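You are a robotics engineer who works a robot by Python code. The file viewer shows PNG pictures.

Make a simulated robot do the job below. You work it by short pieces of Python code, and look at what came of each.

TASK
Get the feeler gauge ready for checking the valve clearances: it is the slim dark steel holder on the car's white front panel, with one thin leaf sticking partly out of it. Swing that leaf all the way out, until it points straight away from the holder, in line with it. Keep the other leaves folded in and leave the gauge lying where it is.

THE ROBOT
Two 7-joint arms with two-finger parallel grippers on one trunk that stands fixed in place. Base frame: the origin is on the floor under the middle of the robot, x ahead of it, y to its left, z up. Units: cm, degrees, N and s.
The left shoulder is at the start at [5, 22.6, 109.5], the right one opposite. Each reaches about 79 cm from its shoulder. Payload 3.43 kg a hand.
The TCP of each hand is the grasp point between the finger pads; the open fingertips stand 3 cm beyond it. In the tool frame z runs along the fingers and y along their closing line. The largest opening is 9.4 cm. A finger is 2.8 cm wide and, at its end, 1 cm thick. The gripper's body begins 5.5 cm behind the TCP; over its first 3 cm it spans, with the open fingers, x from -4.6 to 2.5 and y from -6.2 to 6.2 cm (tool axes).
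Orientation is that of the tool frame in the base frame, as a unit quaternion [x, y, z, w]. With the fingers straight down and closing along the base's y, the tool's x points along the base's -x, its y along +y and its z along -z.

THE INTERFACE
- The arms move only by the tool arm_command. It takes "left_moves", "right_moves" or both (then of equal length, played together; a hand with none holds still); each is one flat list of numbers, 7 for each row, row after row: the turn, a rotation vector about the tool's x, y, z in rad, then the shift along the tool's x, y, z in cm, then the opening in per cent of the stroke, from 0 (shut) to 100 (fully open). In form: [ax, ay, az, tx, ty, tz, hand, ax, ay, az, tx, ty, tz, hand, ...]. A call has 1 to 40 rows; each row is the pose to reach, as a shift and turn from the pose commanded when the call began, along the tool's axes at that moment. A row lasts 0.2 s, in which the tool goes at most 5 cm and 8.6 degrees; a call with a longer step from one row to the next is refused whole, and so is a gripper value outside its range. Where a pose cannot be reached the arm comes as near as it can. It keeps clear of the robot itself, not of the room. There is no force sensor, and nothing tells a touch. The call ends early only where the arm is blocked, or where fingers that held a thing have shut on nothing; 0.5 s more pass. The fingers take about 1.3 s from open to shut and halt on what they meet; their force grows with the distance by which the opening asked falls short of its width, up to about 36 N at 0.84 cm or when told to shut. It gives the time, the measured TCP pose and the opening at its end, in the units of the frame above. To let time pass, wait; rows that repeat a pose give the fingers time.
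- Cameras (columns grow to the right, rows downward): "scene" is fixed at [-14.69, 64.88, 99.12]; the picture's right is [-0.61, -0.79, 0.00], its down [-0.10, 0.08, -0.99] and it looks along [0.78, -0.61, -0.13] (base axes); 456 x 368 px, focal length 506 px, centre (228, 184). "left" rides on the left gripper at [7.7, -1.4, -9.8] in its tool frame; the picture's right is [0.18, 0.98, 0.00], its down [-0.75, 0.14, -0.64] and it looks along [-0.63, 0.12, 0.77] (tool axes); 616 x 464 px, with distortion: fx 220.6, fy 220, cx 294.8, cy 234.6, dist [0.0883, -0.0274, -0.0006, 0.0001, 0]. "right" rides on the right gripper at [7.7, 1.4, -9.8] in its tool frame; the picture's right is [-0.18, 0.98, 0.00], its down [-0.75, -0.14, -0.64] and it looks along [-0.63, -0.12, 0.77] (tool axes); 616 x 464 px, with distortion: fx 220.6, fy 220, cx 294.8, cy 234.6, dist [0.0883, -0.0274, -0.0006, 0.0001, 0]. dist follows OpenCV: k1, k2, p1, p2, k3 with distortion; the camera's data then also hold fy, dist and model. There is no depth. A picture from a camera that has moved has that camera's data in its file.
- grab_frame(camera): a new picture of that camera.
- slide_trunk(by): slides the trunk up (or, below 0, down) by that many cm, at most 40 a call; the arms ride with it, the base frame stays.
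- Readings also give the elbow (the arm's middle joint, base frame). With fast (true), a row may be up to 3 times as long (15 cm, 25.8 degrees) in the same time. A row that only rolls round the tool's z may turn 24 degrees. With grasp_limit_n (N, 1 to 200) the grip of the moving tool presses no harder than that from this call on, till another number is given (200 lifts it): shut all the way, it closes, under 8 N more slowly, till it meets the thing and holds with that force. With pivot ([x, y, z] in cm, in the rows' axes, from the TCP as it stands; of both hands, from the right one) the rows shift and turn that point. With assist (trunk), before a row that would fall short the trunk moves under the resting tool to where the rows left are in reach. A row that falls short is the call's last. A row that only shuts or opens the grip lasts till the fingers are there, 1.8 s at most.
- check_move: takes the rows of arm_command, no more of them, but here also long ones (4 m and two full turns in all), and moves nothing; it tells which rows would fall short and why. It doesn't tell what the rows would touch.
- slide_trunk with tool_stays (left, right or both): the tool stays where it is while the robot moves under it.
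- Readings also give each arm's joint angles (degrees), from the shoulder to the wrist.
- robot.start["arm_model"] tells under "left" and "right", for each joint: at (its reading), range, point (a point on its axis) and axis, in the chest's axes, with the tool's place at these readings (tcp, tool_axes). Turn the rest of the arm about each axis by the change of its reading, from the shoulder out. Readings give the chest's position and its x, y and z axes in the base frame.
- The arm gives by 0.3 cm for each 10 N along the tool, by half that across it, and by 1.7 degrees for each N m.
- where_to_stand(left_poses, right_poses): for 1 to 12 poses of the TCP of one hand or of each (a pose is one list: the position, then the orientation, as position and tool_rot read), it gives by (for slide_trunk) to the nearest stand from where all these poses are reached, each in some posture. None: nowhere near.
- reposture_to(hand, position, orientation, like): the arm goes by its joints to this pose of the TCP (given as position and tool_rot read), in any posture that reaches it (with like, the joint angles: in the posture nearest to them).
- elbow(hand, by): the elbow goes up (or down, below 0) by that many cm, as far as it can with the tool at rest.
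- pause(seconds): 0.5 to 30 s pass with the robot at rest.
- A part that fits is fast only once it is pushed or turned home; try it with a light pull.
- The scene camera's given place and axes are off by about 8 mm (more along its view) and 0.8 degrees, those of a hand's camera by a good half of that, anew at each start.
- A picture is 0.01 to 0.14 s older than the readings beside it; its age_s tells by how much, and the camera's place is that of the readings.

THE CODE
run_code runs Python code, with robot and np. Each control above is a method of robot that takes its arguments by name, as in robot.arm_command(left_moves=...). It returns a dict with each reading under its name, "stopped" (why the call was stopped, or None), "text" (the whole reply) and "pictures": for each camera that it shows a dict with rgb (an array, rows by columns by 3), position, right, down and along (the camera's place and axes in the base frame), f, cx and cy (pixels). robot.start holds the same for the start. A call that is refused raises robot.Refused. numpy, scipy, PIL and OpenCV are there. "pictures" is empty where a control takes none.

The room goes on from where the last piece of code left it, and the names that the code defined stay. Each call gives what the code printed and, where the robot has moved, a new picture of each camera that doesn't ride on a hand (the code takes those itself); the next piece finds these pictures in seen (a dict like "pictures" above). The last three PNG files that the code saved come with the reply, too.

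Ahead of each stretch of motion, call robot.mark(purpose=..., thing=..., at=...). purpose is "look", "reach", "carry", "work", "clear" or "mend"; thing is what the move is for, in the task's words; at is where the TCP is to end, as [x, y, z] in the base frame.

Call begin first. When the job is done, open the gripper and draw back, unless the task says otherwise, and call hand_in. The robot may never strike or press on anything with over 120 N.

Request:
begin()

```text
The code runs in /workdir/runs/start0.
clock: 0.0
left_position: [37.46, 39.08, 98.16]
left_tool_rot: [0.0, 1.0, 0.0, 0.0]
left_gripper_width: 9.4
left_joint angles: [-16.7, 113.4, 16.8, 110.8, 110.7, -81.1, 26.1]
left_elbow: [10.58, 50.05, 121.14]
right_position: [40.88, -3.05, 94.3]
right_tool_rot: [0.0, 1.0, 0.001, 0.0]
right_gripper_width: 9.4
right_joint angles: [94.5, 21.2, -88.1, 101.3, -85.2, 92.6, -99.7]
right_elbow: [33.92, -31.57, 111.55]
trunk travel left (down, up): [-12.2, 14.5]
chest position: [-0.03, 0.0, 109.47]
chest axes: [[1.0, 0.0004, 0.0], [-0.0004, 1.0, 0.0], [0.0, 0.0, 1.0]]
at 0 s; pictures: scene
```

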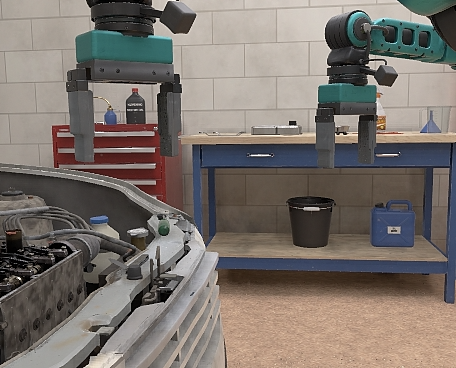

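```python
from PIL import Image
import cv2
print(robot.start.keys())
P={}
for c in ['scene','left','right']:
    r=robot.grab_frame(camera=c)
    p=r['pictures'][c]; P[c]=p
    print(c,{k:v for k,v in p.items() if k!='rgb'})
    Image.fromarray(p['rgb']).resize((p['rgb'].shape[1]*2,p['rgb'].shape[0]*2),Image.LANCZOS).save(c+'.png')
print(robot.start['arm_model'])
```

```text
dict_keys(['stopped', 'text', 'clock', 'left_position', 'left_tool_rot', 'left_gripper_width', 'left_joint angles', 'left_elbow', 'right_position', 'right_tool_rot', 'right_gripper_width', 'right_joint angles', 'right_elbow', 'trunk travel left (down, up)', 'chest position', 'chest axes', 'pictures', 'arm_model'])
scene {'position': array([-14.69,  64.88,  99.12]), 'right': array([-0.6134, -0.7898,  0.    ]), 'down': array([-0.1023,  0.0795, -0.9916]), 'along': array([ 0.7831, -0.6082, -0.1295]), 'f': 505.5, 'cx': 228.0, 'cy': 184.0, 'age_s': 0.066}
left {'position': array([ 29.79,  37.74, 108.04]), 'right': array([-1.861e-01,  9.825e-01, -1.000e-04]), 'down': array([0.7538, 0.1428, 0.6414]), 'along': array([ 0.6303,  0.1193, -0.7672]), 'f': 220.6, 'cx': 294.8, 'cy': 234.6, 'fy': 220.0, 'dist': array([ 0.0883, -0.0274, -0.0006,  0.0001,  0.    ]), 'model': 'radial', 'age_s': 0.042}
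right {'position': array([ 33.17,  -1.66, 103.94]), 'right': array([ 1.850e-01,  9.827e-01, -4.000e-04]), 'down': array([ 0.7542, -0.1417,  0.6412]), 'along': array([ 0.63  , -0.1189, -0.7674]), 'f': 220.6, 'cx': 294.8, 'cy': 234.6, 'fy': 220.0, 'dist': array([ 0.0883, -0.0274, -0.0006,  0.0001,  0.    ]), 'model': 'radial', 'age_s': 0.03}
{'left': {'at': [-16.69, 113.44, 16.81, 110.82, 110.67, -81.09, 26.07], 'range': [[-66.0, 170.0], [-23.0, 147.0], [-147.0, 147.0], [2.0, 144.0], [-164.0, 164.0], [-115.0, 115.0], [-172.0, 172.0]], 'point': [[5.0, 16.12, 0.0], [5.0, 22.56, 0.0], [6.04, 30.92, 3.47], [10.46, 50.21, 11.53], [19.73, 47.76, 10.77], [37.48, 39.09, 7.68], [37.48, 39.09, 2.18]], 'axis': [[0.0, -1.0, 0.0], [0.9579, 0.0, -0.2872], [-0.1142, -0.9175, -0.381], [0.0247, 0.3808, -0.9243], [-0.8877, 0.4335, 0.1549], [-0.4388, -0.8986, -0.0001], [-0.0001, 0.0, 1.0]], 'slides': [False, False, False, False, False, False, False], 'tcp': [37.48, 39.09, -11.32], 'tool_axes': [[-1.0, -0.0007, -0.0001], [-0.0007, 1.0, 0.0], [0.0001, 0.0, -1.0]]}, 'right': {'at': [94.54, 21.21, -88.14, 101.32, -85.16, 92.58, -99.69], 'range': [[-66.0, 170.0], [-23.0, 147.0], [-147.0, 147.0], [2.0, 144.0], [-164.0, 164.0], [-115.0, 115.0], [-172.0, 172.0]], 'point': [[5.0, -16.12, 0.0], [5.0, -22.56, 0.0], [13.47, -25.86, 0.67], [33.95, -31.69, 2.36], [37.5, -22.77, 2.96], [40.87, -3.09, 3.86], [40.87, -3.08, -1.64]], 'axis': [[0.0, -1.0, 0.0], [0.0792, 0.0, -0.9969], [0.9293, -0.3618, 0.0738], [-0.0908, -0.0302, 0.9954], [0.1685, 0.9847, 0.0452], [-0.9857, 0.1687, 0.0], [0.0, 0.0002, -1.0]], 'slides': [False, False, False, False, False, False, False], 'tcp': [40.87, -3.08, -15.14], 'tool_axes': [[-1.0, 0.0005, 0.0], [0.0005, 1.0, 0.0002], [0.0, 0.0002, -1.0]]}}
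at 0 s; pictures: scene.png, left.png, right.png
```

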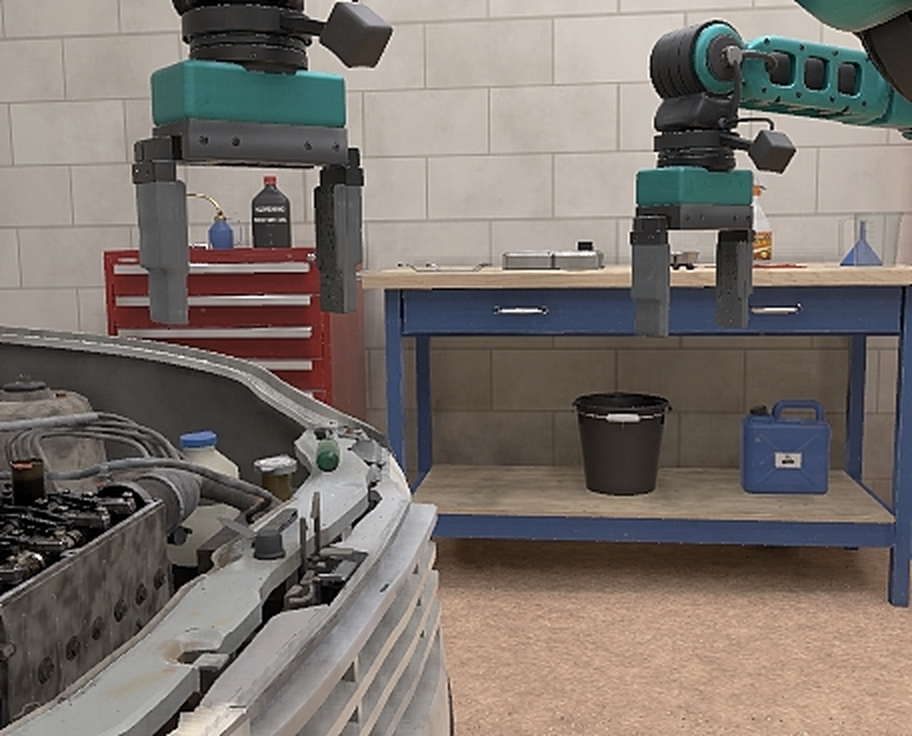

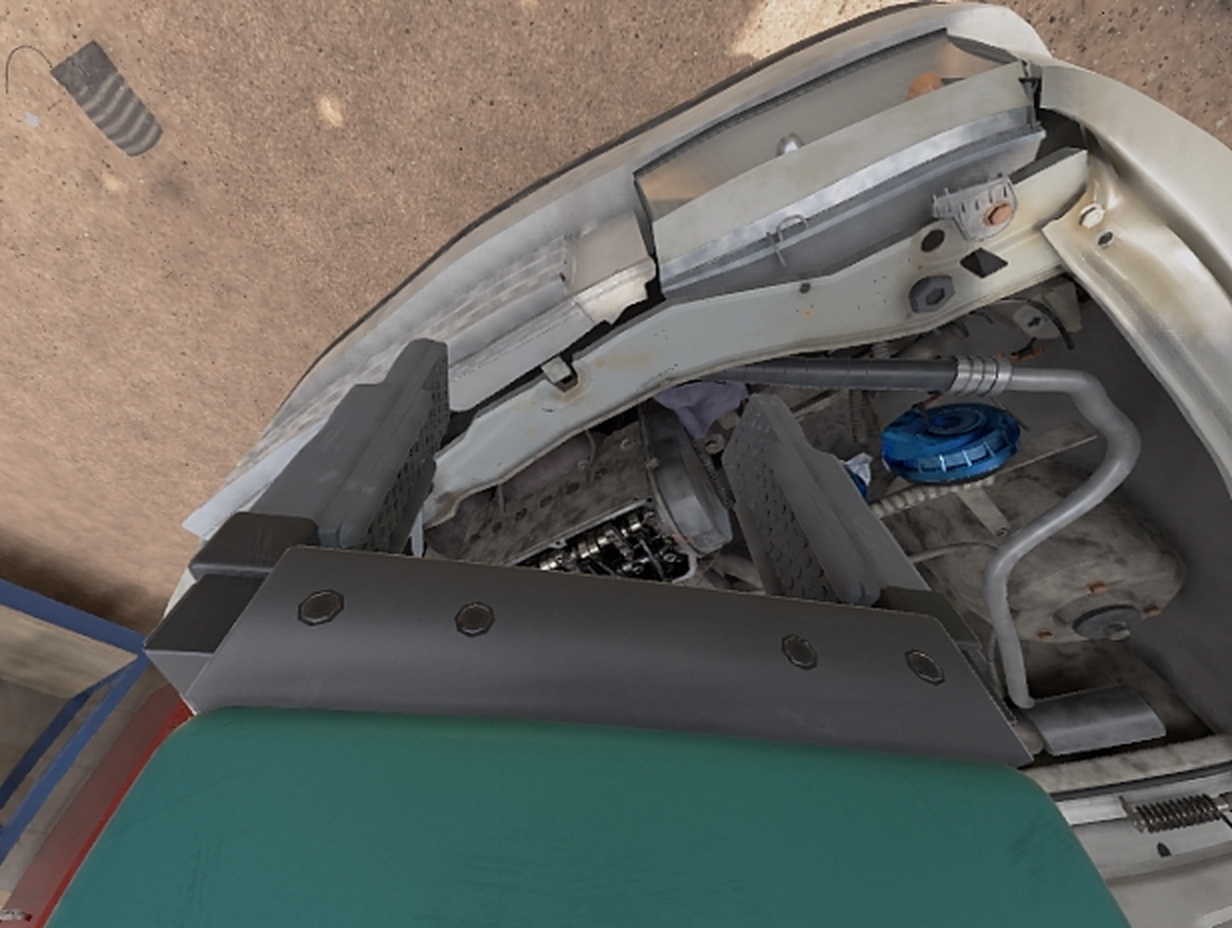

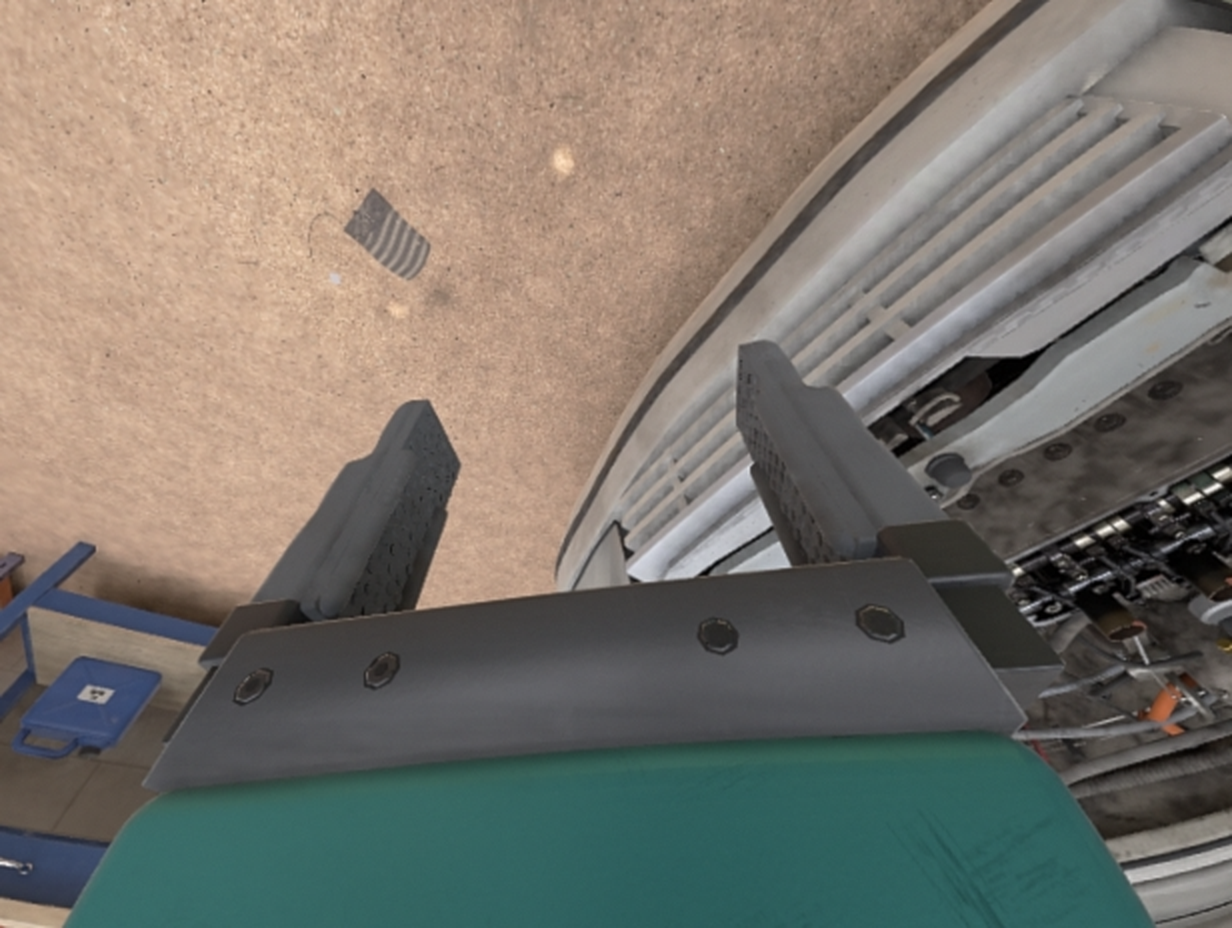

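```python
def crop(p,box,s,name):
    im=Image.fromarray(p['rgb']).crop(box); im=im.resize((im.width*s,im.height*s),Image.BICUBIC); im.save(name)
crop(P['scene'],(90,200,220,320),8,'a.png')
crop(P['right'],(400,160,560,300),7,'b.png')
crop(P['left'],(170,160,330,300),7,'c.png')
```

```text
at 0 s; pictures: a.png, b.png, c.png
```

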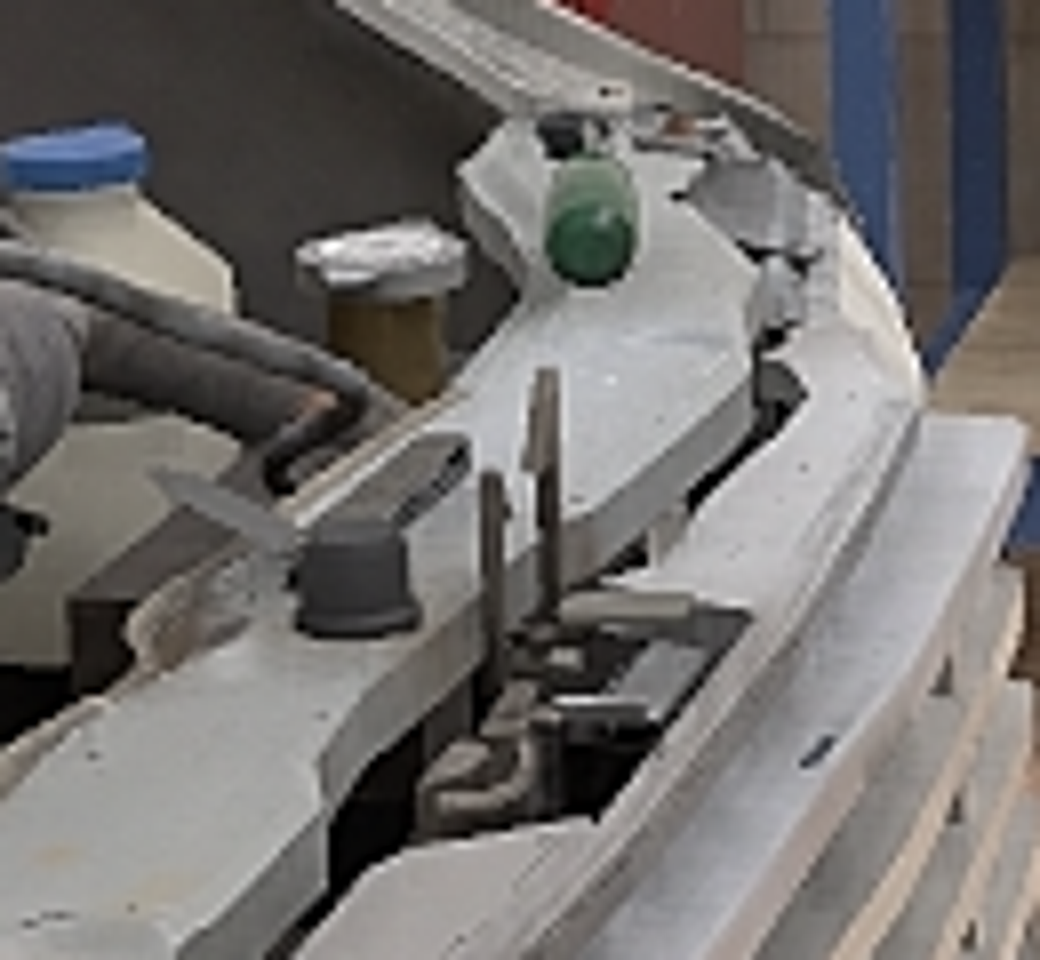

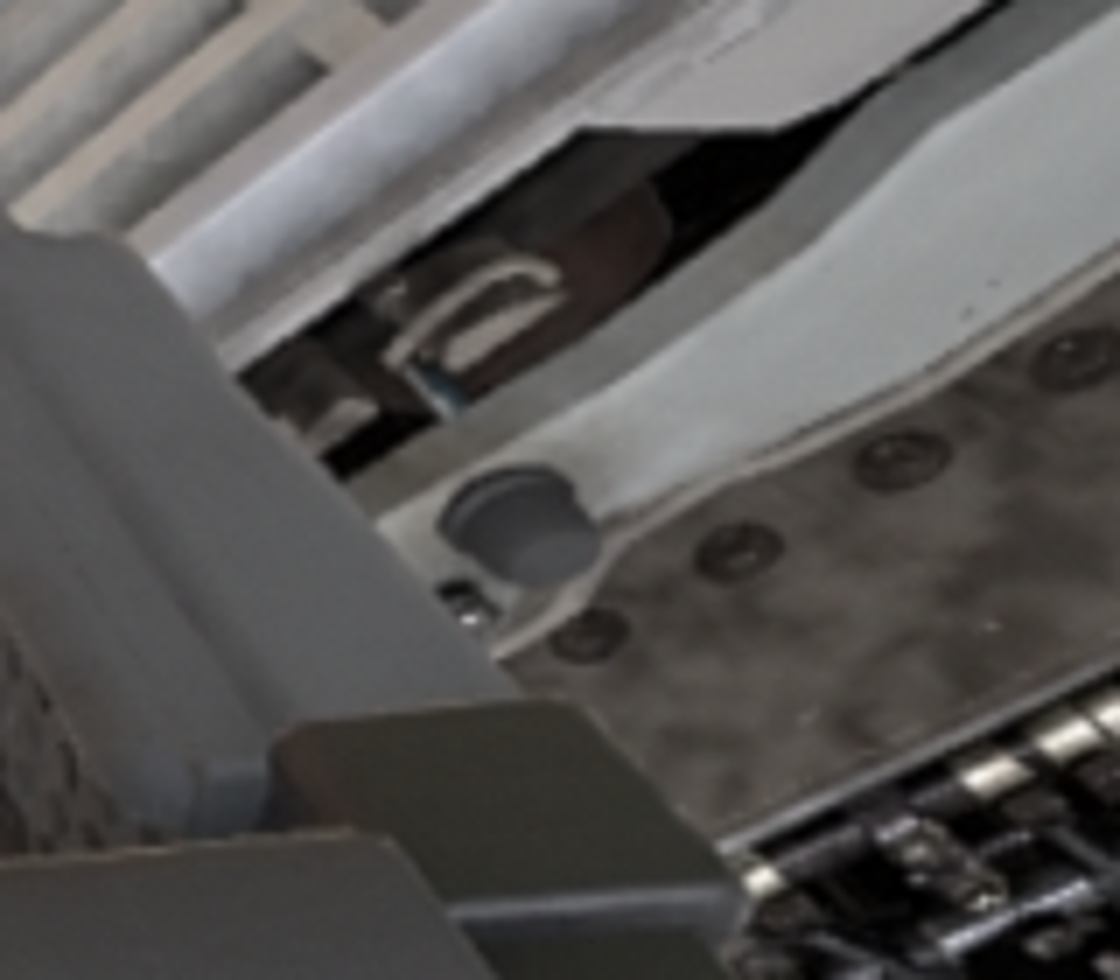

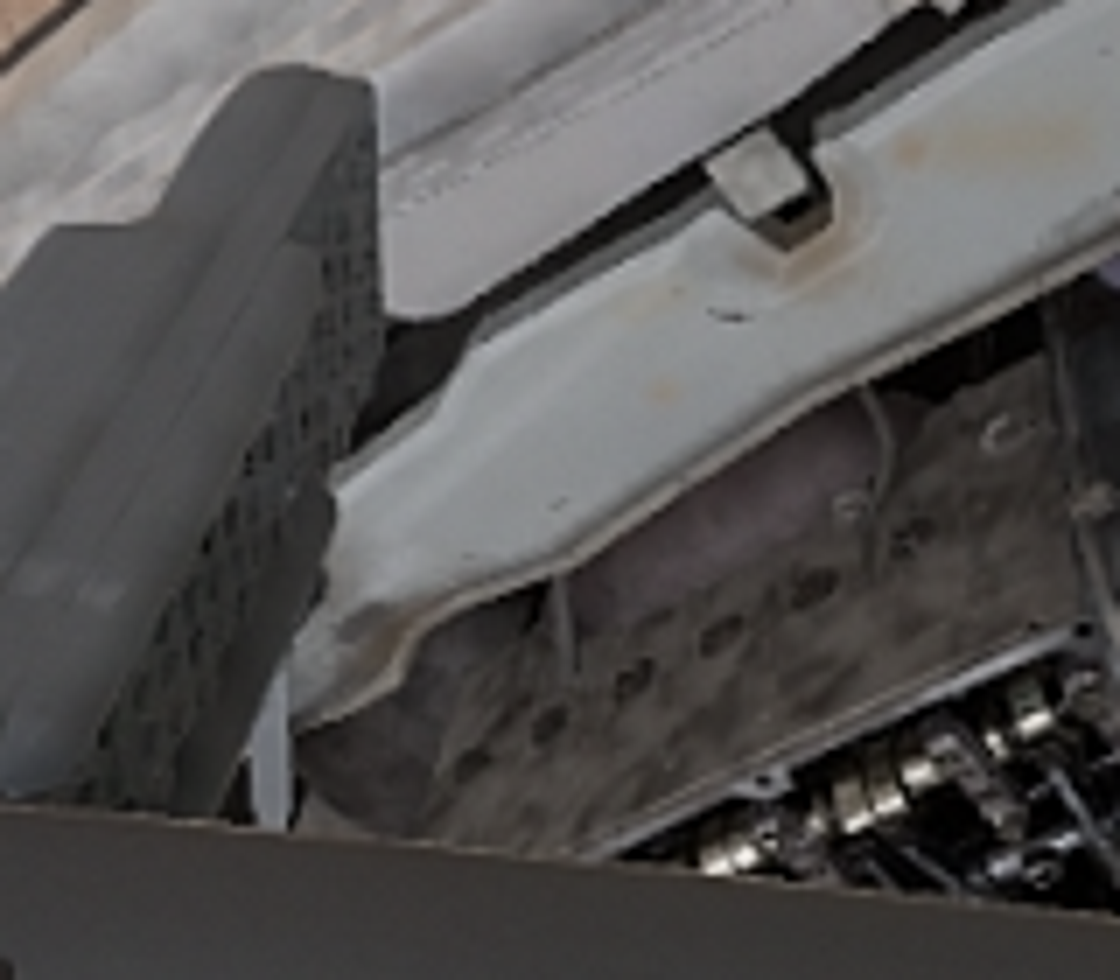

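```python
from scipy.spatial.transform import Rotation as R, Slerp
def ray(p,u,v):
    if 'dist' in p:
        K=np.array([[p['f'],0,p['cx']],[0,p['fy'],p['cy']],[0,0,1]])
        x,y=cv2.undistortPointsIter(np.array([[[u,v]]],float),K,np.array(p['dist'],float),None,None,(3,100,1e-9))[0,0]
    else:
        x,y=(u-p['cx'])/p['f'],(v-p['cy'])/p['f']
    d=p['along']+x*p['right']+y*p['down']
    return np.array(p['position'],float),d/np.linalg.norm(d)
def proj(p,X):
    X=np.atleast_2d(X)-p['position']
    c=np.stack([X@p['right'],X@p['down'],X@p['along']],1)
    K=np.array([[p['f'],0,p['cx']],[0,p.get('fy',p['f']),p['cy']],[0,0,1]])
    return cv2.projectPoints(c,np.zeros(3),np.zeros(3),K,np.array(p.get('dist',np.zeros(5)),float))[0][:,0]
def tri(obs):
    A=np.zeros((3,3));b=np.zeros(3);rs=[ray(*o) for o in obs]
    for o,d in rs:
        M=np.eye(3)-np.outer(d,d);A+=M;b+=M@o
    X=np.linalg.solve(A,b)
    return X.round(2),[round(float(np.linalg.norm(np.cross(X-o,d))),2) for o,d in rs]
def onz(p,u,v,z):
    o,d=ray(p,u,v);return (o+d*(z-o[2])/d[2]).round(2)
S=lambda x,y:(P['scene'],90+x/8-.5,200+y/8-.5)
Rr=lambda x,y:(P['right'],400+x/7-.5,160+y/7-.5)
L=lambda x,y:(P['left'],170+x/7-.5,160+y/7-.5)
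print('stop top',tri([S(355,535),Rr(550,560)]))
print('notch',tri([(P['scene'],92,329),L(785,245)]))
print('kink',tri([S(322,765),L(472,350),Rr(935,130)]))
print('kink2',tri([S(355,710),L(440,415),Rr(815,240)]))
for z in [74,75,76,77]:
    print(z,'pivot',onz(*Rr(470,615),z),'far end',onz(*S(445,440),z),'leaf tip',onz(*S(155,472),z),'leaf root',onz(*S(295,542),z),onz(*L(275,690),z),onz(*L(272,825),z))
```

```text
stop top (array([64.86, 24.67, 73.26]), [0.46, 0.46])
notch (array([51.27, 38.74, 69.72]), [0.62, 0.62])
kink (array([55.5 , 30.56, 71.47]), [0.5, 0.54, 0.11])
kink2 (array([57.72, 29.22, 71.64]), [0.97, 1.07, 0.25])
74 pivot [66.34 23.23 74.  ] far end [66.86 21.01 74.  ] leaf tip [68.48 27.48 74.  ] leaf root [61.63 27.45 74.  ] [67.81 25.88 74.  ] [74.52 25.45 74.  ]
75 pivot [65.23 22.4  75.  ] far end [63.62 22.76 75.  ] leaf tip [65.17 28.97 75.  ] leaf root [58.59 28.94 75.  ] [66.69 26.23 75.  ] [73.2  25.81 75.  ]
76 pivot [64.12 21.57 76.  ] far end [60.37 24.51 76.  ] leaf tip [61.85 30.46 76.  ] leaf root [55.55 30.43 76.  ] [65.58 26.58 76.  ] [71.89 26.17 76.  ]
77 pivot [63.01 20.74 77.  ] far end [57.12 26.25 77.  ] leaf tip [58.54 31.95 77.  ] leaf root [52.51 31.92 77.  ] [64.46 26.92 77.  ] [70.57 26.53 77.  ]
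at 0 s; pictures: none, as the robot has not moved
```

```python
def ori(tilt,az,xdir):
    t=np.radians(tilt);a=np.radians(az)
    # straight down with tool x along xdir (deg), then leaned so fingers point toward az
    xd=np.radians(xdir)
    x=np.array([np.cos(xd),np.sin(xd),0]);z=np.array([0,0,-1.]);y=np.cross(z,x)
    R0=R.from_matrix(np.stack([x,y,z],1))
    ax=np.cross(z,[np.cos(a),np.sin(a),0])
    return R.from_rotvec(ax*t)*R0
cmd={h:(np.array(robot.start[h+'_position'],float),R.from_quat(robot.start[h+'_tool_rot'])) for h in ['left','right']}
def rows(h,poses,g):
    p0,R0=cmd[h];out=[]
    gs=np.broadcast_to(g,len(poses))
    for (p,Rr_),gg in zip(poses,gs):
        out+=list((R0.inv()*Rr_).as_rotvec())+list(R0.inv().apply(np.array(p)-p0))+[gg]
    return [float(v) for v in out]
def line(a,b,n,ease=True):
    s=np.arange(1,n+1)/n
    if ease: s=0.5*s+0.5*(1-np.cos(np.pi*s))/2
    sl=Slerp([0,1],R.concatenate([a[1],b[1]]))
    return [(np.array(a[0])*(1-k)+np.array(b[0])*k,sl(min(k,1))) for k in s]
A=(np.array([64,29,88.]),ori(28,0,-90))
print(robot.check_move(left_moves=rows('left',line(cmd['left'],A,16),0))['text'])
for tip in [(70,20.5,72.5),(67.5,23,72.5),(71,18,72.5)]:
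  for tilt in [60,70,75]:
    Q=ori(tilt,34,34); p=np.array(tip)-3*Q.apply([0,0,1])
    print(tip,tilt,robot.where_to_stand(right_poses=[list(p)+list(Q.as_quat())])['text'])
for tilt in [20,25,30,35]:
    Q=ori(tilt,0,-90); p=np.array([73,23,72])-3*Q.apply([0,0,1])
    print(tilt,robot.where_to_stand(left_poses=[list(p)+list(Q.as_quat())])['text'])
```

```text
left hand would fall short: row 16 (row 16: joint 1, 2 at its end (1 is at the shoulder); short by 1.0 cm and 3.0 degrees; another posture of the arm reaches the last pose; with assist the robot looks for a place from which the rows are in reach)
(70, 20.5, 72.5) 60 by: None
(70, 20.5, 72.5) 70 by: None
(70, 20.5, 72.5) 75 by: None
(67.5, 23, 72.5) 60 by: None
(67.5, 23, 72.5) 70 by: None
(67.5, 23, 72.5) 75 by: None
(71, 18, 72.5) 60 by: None
(71, 18, 72.5) 70 by: None
(71, 18, 72.5) 75 by: None
20 by: None
25 by: None
30 by: None
35 by: -10.0
at 0 s; pictures: scene
```

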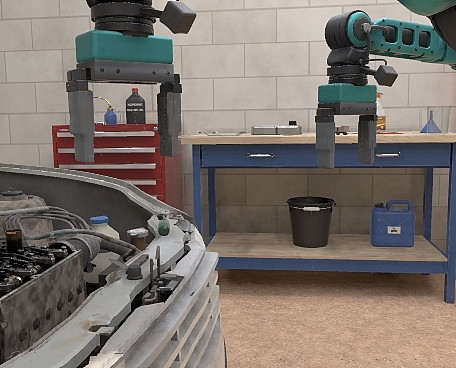

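```python
from scipy.optimize import least_squares
AM=robot.start['arm_model']
def fk(h,q,cz=109.47):
    m=AM[h];Rt=R.identity();t=np.zeros(3);pts=[]
    for i in range(7):
        p=np.array(m['point'][i]);a=np.array(m['axis'][i]);a=a/np.linalg.norm(a)
        pts.append(Rt.apply(p)+t)
        Ri=R.from_rotvec(a*np.radians(q[i]-m['at'][i]))
        t=t+Rt.apply(p-Ri.apply(p));Rt=Rt*Ri
    c=np.array([0,0,cz])
    return Rt.apply(m['tcp'])+t+c,Rt*R.from_matrix(np.array(m['tool_axes']).T),np.array(pts)+c
def ik(h,p,Q,q0,cz,w=0.002):
    rg=np.array(AM[h]['range'])
    def f(q):
        a,b,_=fk(h,q,cz);return np.r_[a-p,20*(b*Q.inv()).as_rotvec(),w*(q-q0)]
    s=least_squares(f,np.clip(q0,rg[:,0]+1,rg[:,1]-1),bounds=(rg[:,0],rg[:,1]))
    return s.x,np.linalg.norm(s.fun[:6])
q0=np.array(AM['left']['at'])
for cz in [109.47,98]:
  for tilt in [20,25,30,35,40]:
    for tip in [(73,23,72),(70,28,72),(64,28,72)]:
        Q=ori(tilt,0,-90); p=np.array(tip)-3*Q.apply([0,0,1])
        q,e=ik('left',p,Q,q0,cz);print(cz,tilt,tip,q.round(0),round(e,2),fk('left',q,cz)[2][3].round(0))
```

```text
109.47 20 (73, 23, 72) [-66. 147.  29.  83. 103. -19. 133.] 15.88 [ 29.  38. 118.]
109.47 20 (70, 28, 72) [-66. 147.  24.  81. 109. -18. 126.] 12.59 [ 29.  38. 118.]
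109.47 20 (64, 28, 72) [-66. 147.  23.  86. 103. -18. 133.] 8.6 [ 29.  38. 118.]
109.47 25 (73, 23, 72) [-66. 147.  28.  84.  94. -16. 141.] 15.36 [ 29.  38. 118.]
109.47 25 (70, 28, 72) [-66. 147.  23.  83. 100. -15. 135.] 12.06 [ 29.  38. 118.]
109.47 25 (64, 28, 72) [-66. 147.  22.  87.  90. -15. 146.] 8.13 [ 29.  38. 118.]
109.47 30 (73, 23, 72) [-66. 147.  27.  85.  82. -14. 152.] 14.96 [ 29.  38. 118.]
109.47 30 (70, 28, 72) [-66. 147.  22.  84.  86. -12. 149.] 11.66 [ 29.  38. 118.]
109.47 30 (64, 28, 72) [-66. 147.  21.  89.  72. -13. 164.] 7.81 [ 29.  39. 118.]
109.47 35 (73, 23, 72) [-66. 147.  26.  86.  67. -13. 167.] 14.68 [ 29.  38. 118.]
109.47 35 (70, 28, 72) [-66. 147.  21.  85.  66. -11. 168.] 11.4 [ 29.  38. 118.]
109.47 35 (64, 28, 72) [-66. 147.  20.  89.  63. -13. 172.] 7.7 [ 29.  39. 118.]
109.47 40 (73, 23, 72) [-66. 147.  26.  86.  61. -12. 172.] 14.54 [ 29.  38. 118.]
109.47 40 (70, 28, 72) [-66. 147.  21.  85.  62. -10. 172.] 11.33 [ 29.  39. 118.]
109.47 40 (64, 28, 72) [-66. 147.  14.  91. 164.  10.  71.] 8.13 [ 29.  39. 118.]
98 20 (73, 23, 72) [-66. 147.  40.  75. 108. -32. 124.] 10.26 [ 30.  38. 107.]
98 20 (70, 28, 72) [-66. 147.  36.  72. 114. -34. 117.] 6.7 [ 30.  38. 107.]
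98 20 (64, 28, 72) [-66. 147.  36.  76. 111. -38. 122.] 2.32 [ 30.  38. 107.]
98 25 (73, 23, 72) [-66. 147.  39.  77. 102. -29. 129.] 9.44 [ 30.  38. 107.]
98 25 (70, 28, 72) [-66. 147.  35.  74. 110. -30. 122.] 5.81 [ 30.  38. 107.]
98 25 (64, 28, 72) [-66. 147.  35.  78. 105. -34. 128.] 1.42 [ 30.  38. 107.]
98 30 (73, 23, 72) [-66. 147.  38.  78.  96. -25. 136.] 8.74 [ 30.  38. 107.]
98 30 (70, 28, 72) [-66. 147.  34.  76. 103. -26. 128.] 5.04 [ 30.  38. 107.]
98 30 (64, 28, 72) [-66. 147.  34.  81.  96. -30. 137.] 0.66 [ 30.  38. 107.]
98 35 (73, 23, 72) [-66. 147.  37.  80.  86. -23. 144.] 8.15 [ 30.  38. 107.]
98 35 (70, 28, 72) [-66. 147.  33.  77.  93. -22. 138.] 4.4 [ 30.  38. 107.]
98 35 (64, 28, 72) [-66. 147.  33.  83.  83. -26. 150.] 0.07 [ 30.  38. 107.]
98 40 (73, 23, 72) [-66. 147.  36.  81.  75. -20. 156.] 7.7 [ 30.  38. 107.]
98 40 (70, 28, 72) [-66. 147.  31.  79.  79. -19. 152.] 3.93 [ 29.  38. 107.]
98 40 (64, 28, 72) [-66. 146.  32.  87.  64. -25. 167.] 0.01 [ 29.  39. 107.]
at 0 s; pictures: none, as the robot has not moved
```

```python
qg=np.array([70,20,50,35,50,-55,110.])
for cz in [109.47,98]:
  for tilt in [25,30,35,40]:
    for tip in [(73,23,72),(70,28,72),(64,28,72)]:
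        Q=ori(tilt,0,-90); p=np.array(tip)-3*Q.apply([0,0,1])
        best=[]
        for g in [[70,20,50,35,120,-55,110.],[70,20,50,35,-60,55,-70.]]:
            q,e=ik('left',p,Q,np.array(g),cz);best.append((q.round(0),round(e,2),fk('left',q,cz)[2][3].round(0)))
        print(cz,tilt,tip,*best[0])
A=(np.array([64,29,93.]),ori(33,0,-90))
qA,e=ik('left',*A,np.array([70,20,50,35,120,-55,110.]),109.47);print(qA,e)
for s in np.linspace(0,1,11):
    p,Q,pts=fk('left',q0+(qA-q0)*s);print(p.round(0),Q.apply([0,0,1]).round(2),pts[3].round(0))
```

```text
109.47 25 (73, 23, 72) [ 70.   3. -36.   8.  34. -49.  92.] 1.1 [ 34.  23. 101.]
109.47 25 (70, 28, 72) [ 59.  14. -31.  31.  32. -61.  94.] 0.0 [31. 29. 96.]
109.47 25 (64, 28, 72) [ 44.  23. -29.  63.  30. -72. 104.] 0.0 [26. 34. 90.]
109.47 30 (73, 23, 72) [ 68.   3. -34.  11.  32. -47.  94.] 0.01 [34. 23. 99.]
109.47 30 (70, 28, 72) [ 53.  16. -29.  42.  29. -59.  97.] 0.0 [30. 30. 93.]
109.47 30 (64, 28, 72) [ 39.  23. -26.  68.  27. -69. 104.] 0.0 [24. 34. 89.]
109.47 35 (73, 23, 72) [ 58.   8. -30.  31.  24. -50. 100.] 0.0 [31. 26. 95.]
109.47 35 (70, 28, 72) [ 48.  17. -26.  49.  25. -56.  98.] 0.0 [28. 31. 91.]
109.47 35 (64, 28, 72) [ 34.  23. -22.  72.  23. -65. 104.] 0.0 [23. 34. 87.]
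109.47 40 (73, 23, 72) [ 52.   9. -26.  39.  18. -47. 102.] 0.0 [30. 27. 92.]
109.47 40 (70, 28, 72) [ 43.  17. -21.  54.  21. -53.  98.] 0.0 [27. 30. 89.]
109.47 40 (64, 28, 72) [ 30.  21. -18.  76.  19. -61. 103.] 0.0 [21. 33. 86.]
98 25 (73, 23, 72) [ 73.   8. -35.  28.  33. -71.  98.] 0.0 [34. 26. 91.]
98 25 (70, 28, 72) [ 64.  19. -33.  48.  35. -78.  99.] 0.0 [32. 32. 87.]
98 25 (64, 28, 72) [ 53.  28. -31.  73.  37. -87. 108.] 0.0 [28. 36. 83.]
98 30 (73, 23, 72) [ 67.  12. -34.  41.  30. -71. 102.] 0.0 [33. 28. 88.]
98 30 (70, 28, 72) [ 59.  21. -31.  56.  33. -76. 102.] 0.0 [31. 33. 85.]
98 30 (64, 28, 72) [ 48.  29. -29.  79.  34. -84. 109.] 0.0 [26. 36. 81.]
98 35 (73, 23, 72) [ 61.  14. -32.  50.  27. -69. 105.] 0.0 [32. 29. 85.]
98 35 (70, 28, 72) [ 55.  22. -28.  62.  30. -73. 103.] 0.0 [29. 33. 83.]
98 35 (64, 28, 72) [ 44.  29. -26.  83.  30. -80. 109.] 0.0 [25. 36. 80.]
98 40 (73, 23, 72) [ 57.  15. -29.  56.  23. -66. 106.] 0.0 [31. 29. 83.]
98 40 (70, 28, 72) [ 50.  23. -25.  67.  26. -69. 103.] 0.0 [28. 33. 81.]
98 40 (64, 28, 72) [ 39.  28. -23.  87.  27. -76. 109.] 0.0 [24. 36. 78.]
[ 56.30706125  29.72119297 -28.83496427  77.67149406  36.18436511
 -87.35114552 107.68116929] 0.0016985774032181346
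[37. 39. 98.] [ 0.  0. -1.] [ 10.  50. 121.]
[39. 43. 98.] [ 0.11 -0.01 -0.99] [  8.  52. 117.]
[40. 47. 97.] [ 0.2  -0.02 -0.98] [  7.  53. 113.]
[41. 49. 95.] [ 0.27 -0.02 -0.96] [  7.  53. 109.]
[43. 50. 93.] [ 0.32 -0.03 -0.95] [  8.  52. 105.]
[46. 49. 90.] [ 0.36 -0.04 -0.93] [ 10.  51. 101.]
[49. 47. 89.] [ 0.39 -0.05 -0.92] [13. 50. 98.]
[53. 44. 88.] [ 0.42 -0.05 -0.91] [17. 47. 96.]
[57. 40. 88.] [ 0.45 -0.05 -0.89] [21. 44. 95.]
[61. 35. 90.] [ 0.49 -0.03 -0.87] [25. 41. 95.]
[64. 29. 93.] [ 0.54 -0.   -0.84] [28. 37. 96.]
at 0 s; pictures: none, as the robot has not moved
```

```python
A=(np.array([65,28,91.]),ori(33,0,-90))
qA,e=ik('left',*A,np.array([55,30,-30,70,35,-85,108.]),109.47)
robot.mark(purpose='reach',thing='feeler gauge leaf',at=list(A[0]))
r=robot.reposture_to(hand='left',position=list(A[0]),orientation=list(A[1].as_quat()),like=list(qA))
print(r['text']);cmd['left']=A
def shot(name,s=2):
    p=robot.grab_frame(camera='left')['pictures']['left'];P[name]=p
    Image.fromarray(p['rgb']).resize((616*s,464*s),Image.LANCZOS).save(name+'.png');return p
shot('A')
```

```text
clock: 3.4
left_position: [64.86, 27.96, 90.98]
left_tool_rot: [0.679, -0.677, 0.202, -0.198]
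left_gripper_width: 9.4
left_joint angles: [56.5, 28.6, -31.8, 74.4, 36.2, -83.5, 108.7]
left_elbow: [28.59, 36.27, 95.98]
right_position: [40.87, -3.06, 94.3]
right_tool_rot: [0.0, 1.0, 0.001, 0.0]
right_gripper_width: 9.4
right_joint angles: [94.5, 21.2, -88.2, 101.3, -85.2, 92.6, -99.7]
right_elbow: [33.92, -31.57, 111.55]
trunk travel left (down, up): [-12.2, 14.5]
chest position: [-0.03, -0.01, 109.48]
chest axes: [[1.0, -0.0001, 0.0], [0.0001, 1.0, 0.0001], [0.0, -0.0001, 1.0]]
at 3 s; pictures: scene, A.png
```

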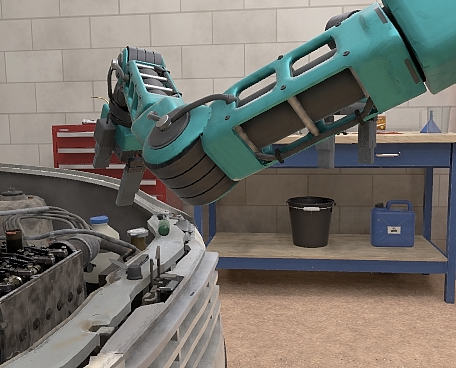

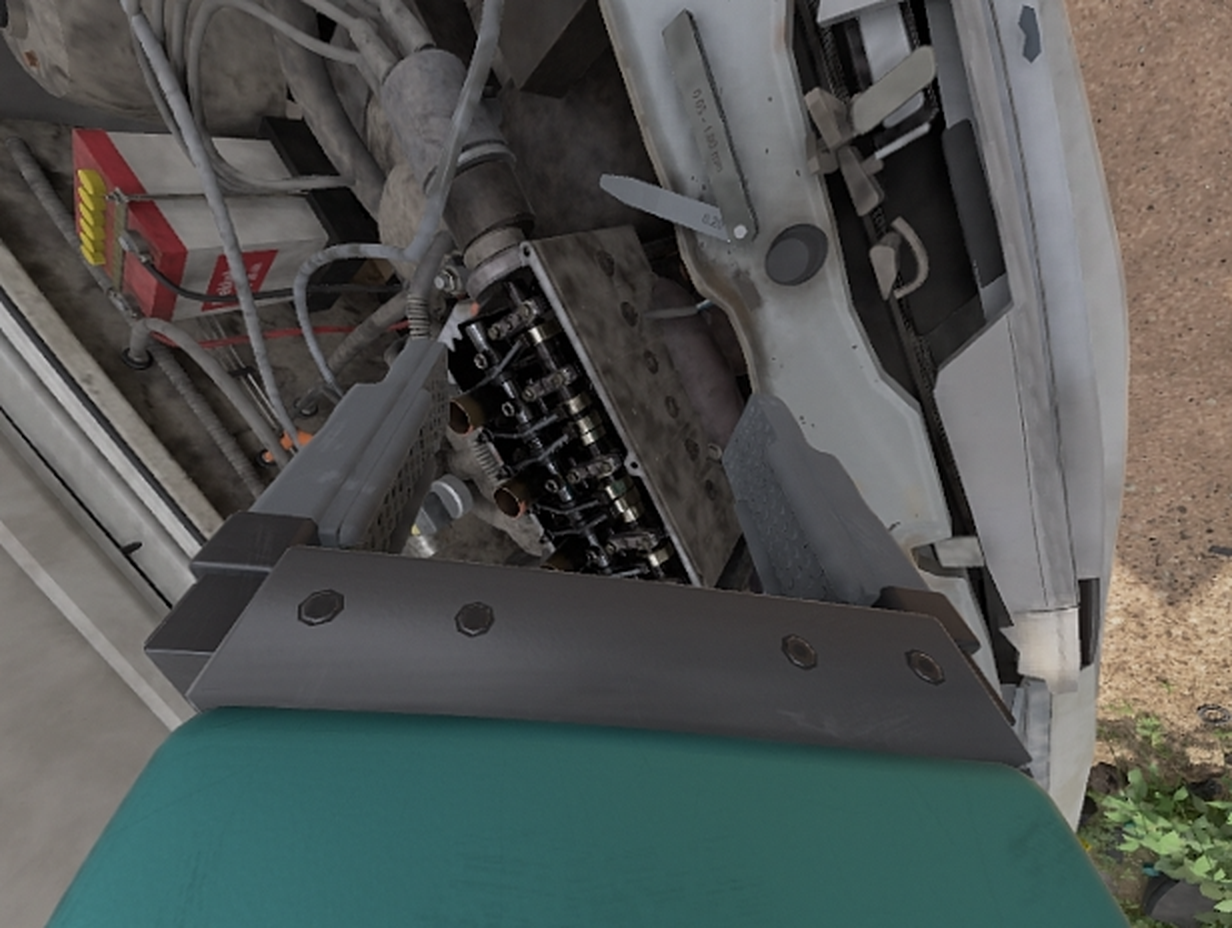

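```python
from PIL import ImageDraw
crop(P['A'],(285,0,435,160),7,'a.png')
def ortho(p,z,name,xr=(56,82),yr=(10,38),s=40,marks=()):
    xs=np.arange(xr[0],xr[1],1/s);ys=np.arange(yr[1],yr[0],-1/s)
    X,Y=np.meshgrid(xs,ys);W=np.stack([X,Y,np.full_like(X,z)],-1).reshape(-1,3)-p['position']
    c=np.stack([W@p['right'],W@p['down'],W@p['along']],1);x=c[:,0]/c[:,2];y=c[:,1]/c[:,2];r2=x*x+y*y
    k1,k2,p1,p2,_=p.get('dist',np.zeros(5));k=1+k1*r2+k2*r2**2
    u=(x*k+2*p1*x*y+p2*(r2+2*x*x))*p['f']+p['cx'];v=(y*k+p1*(r2+2*y*y)+2*p2*x*y)*p.get('fy',p['f'])+p['cy']
    u[(r2>3.6)|(c[:,2]<0)]=-99
    im=cv2.remap(p['rgb'],u.reshape(X.shape).astype('f4'),v.reshape(X.shape).astype('f4'),cv2.INTER_CUBIC)
    raw=im.copy()
    im=Image.fromarray((255*(im/255)**0.8).astype('u1'));d=ImageDraw.Draw(im)
    for gx in range(xr[0],xr[1],2):
        d.text(((gx-xr[0])*s+2,2),str(gx),fill='yellow')
        for gy in range(yr[0],yr[1],2):
            a,b=(gx-xr[0])*s,(yr[1]-gy)*s;d.line([a-3,b,a+3,b],fill='yellow');d.line([a,b-3,a,b+3],fill='yellow')
            if gx==xr[0]: d.text((4,b-12),str(gy),fill='yellow')
    for m in marks:
        a,b=(m[0]-xr[0])*s,(yr[1]-m[1])*s;d.ellipse([a-3,b-3,a+3,b+3],outline='red')
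    im.save(name);return raw
ortho(P['A'],72.3,'o.png')
print('pivot',tri([(P['A'],369.7,115.7),Rr(470,617)]))
print('tip',tri([(P['A'],300,90),S(152,472)]))
print('end',tri([(P['A'],338,9),S(445,436)]))
print('stop',tri([(P['A'],394,130),Rr(550,560),S(355,535)]))
print('kink',tri([(P['A'],459,203),L(472,350),Rr(935,130)]))
print('kink2',tri([(P['A'],441.5,186.5),L(440,415),Rr(815,240)]))
```

```text
pivot (array([68.03, 24.47, 72.54]), [0.01, 0.01])
tip (array([77.38, 23.97, 71.54]), [0.42, 0.42])
end (array([74.73, 17.05, 71.75]), [0.24, 0.24])
stop (array([64.91, 24.77, 73.25]), [0.16, 0.41, 0.52])
kink (array([55.79, 30.65, 71.04]), [0.53, 0.39, 0.18])
kink2 (array([58.31, 29.66, 70.91]), [0.56, 0.5, 0.12])
at 3 s; pictures: a.png, o.png
```

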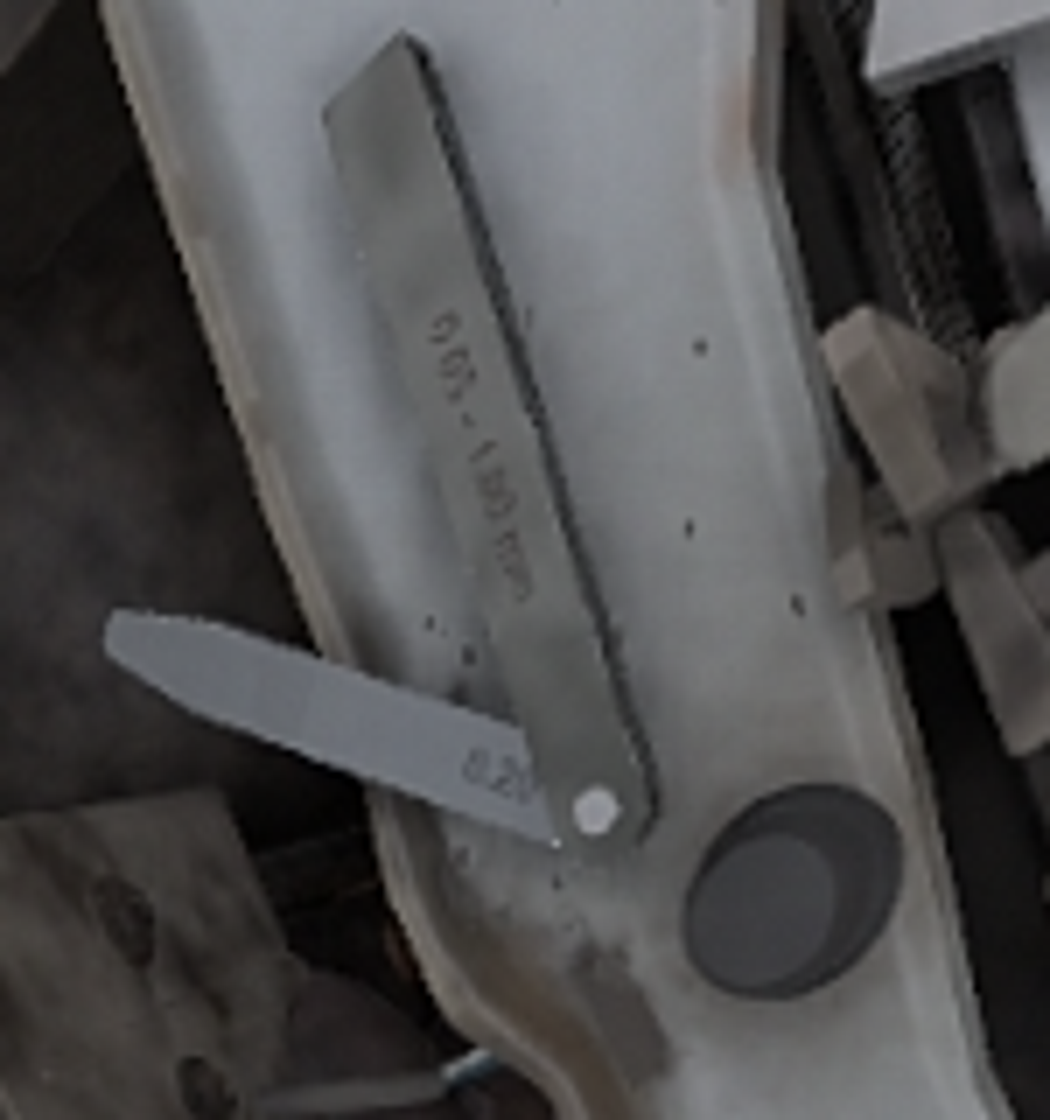

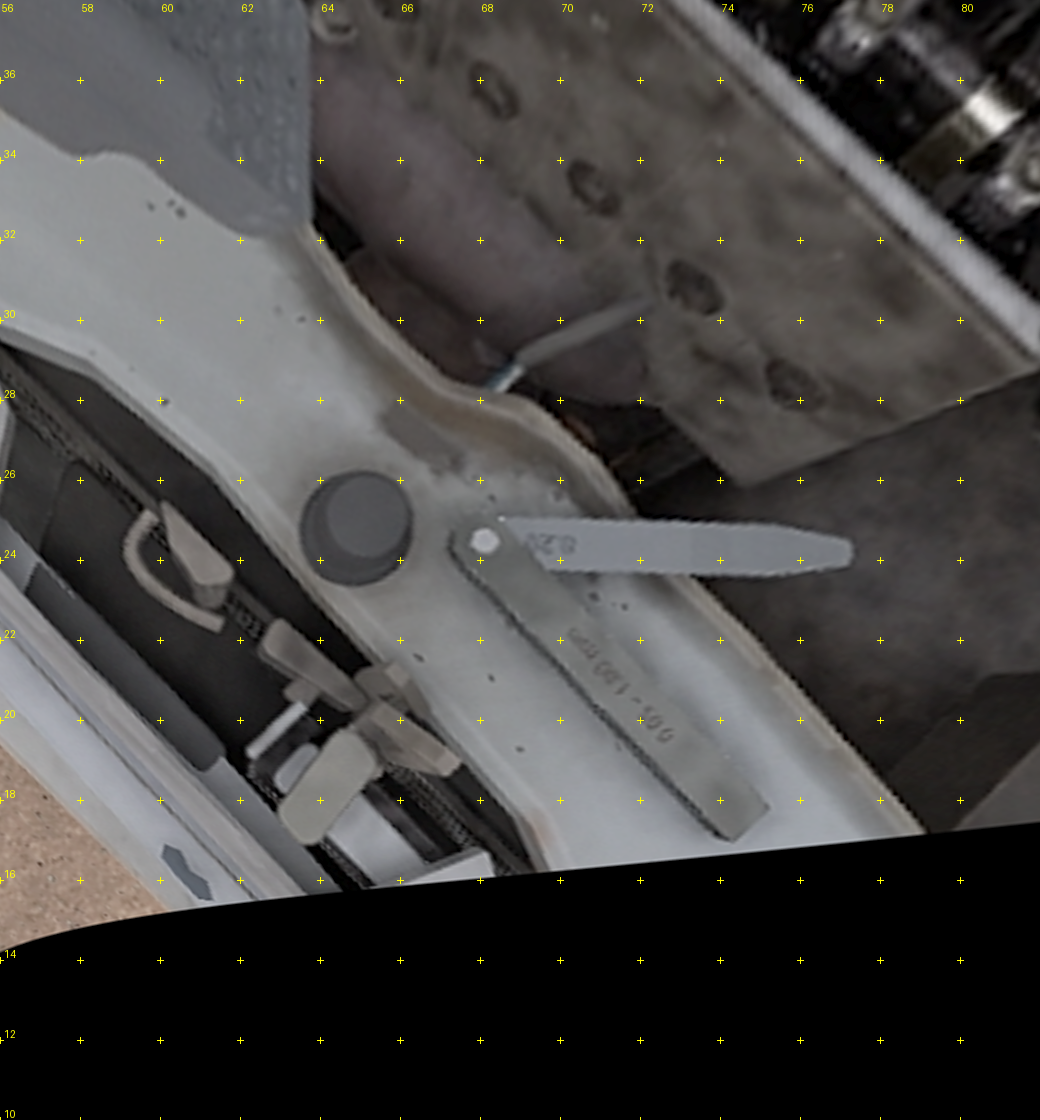

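```python
print('hook1',tri([(P['A'],441,127),S(492,472)]))
print('hook2',tri([(P['A'],407,47),S(547,370)]))
print('engine corner',tri([(P['A'],262,122),(P['scene'],81,251)]))
def toolcam(p,pos,quat):
    Q=R.from_quat(quat).inv();c=dict(p);c['position']=Q.apply(p['position']-np.array(pos))
    for k in ['right','down','along']: c[k]=Q.apply(p[k])
    return c
TC=toolcam(P['A'],r['left_position'],r['left_tool_rot']);print(TC['position'])
def faceview(p,y,name):
    s=80;xs=np.arange(-4,4,1/s);zs=np.arange(-5,5,1/s);X,Z=np.meshgrid(xs,zs)
    uv=proj(TC,np.stack([X,np.full_like(X,y),Z],-1).reshape(-1,3)).reshape(*X.shape,2).astype('f4')
    im=cv2.remap(p['rgb'],uv[...,0],uv[...,1],cv2.INTER_CUBIC);im=Image.fromarray((255*(im/255)**0.7).astype('u1'));d=ImageDraw.Draw(im)
    for gx in range(-4,4):
        for gz in range(-5,5):
            a,b=(gx+4)*s,(gz+5)*s;d.text((a+2,b),f'{gx},{gz}',fill='yellow');d.ellipse([a-1,b-1,a+1,b+1],fill='red')
    return im
a=faceview(P['left'],-4.7,'');b=faceview(P['A'],4.7,'')
Image.fromarray(np.hstack([np.array(a),np.array(b)])).save('a.png')
crop(P['scene'],(50,0,210,175),6,'b.png')
crop(P['A'],(385,10,505,170),6,'c.png')
```

```text
hook1 (array([61.08, 23.24, 74.93]), [0.21, 0.21])
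hook2 (array([66.3 , 18.84, 75.44]), [0.21, 0.21])
engine corner (array([81.18, 28.29, 73.22]), [0.72, 0.72])
[ 7.70176288 -1.56407618 -9.69557705]
at 3 s; pictures: a.png, b.png, c.png
```

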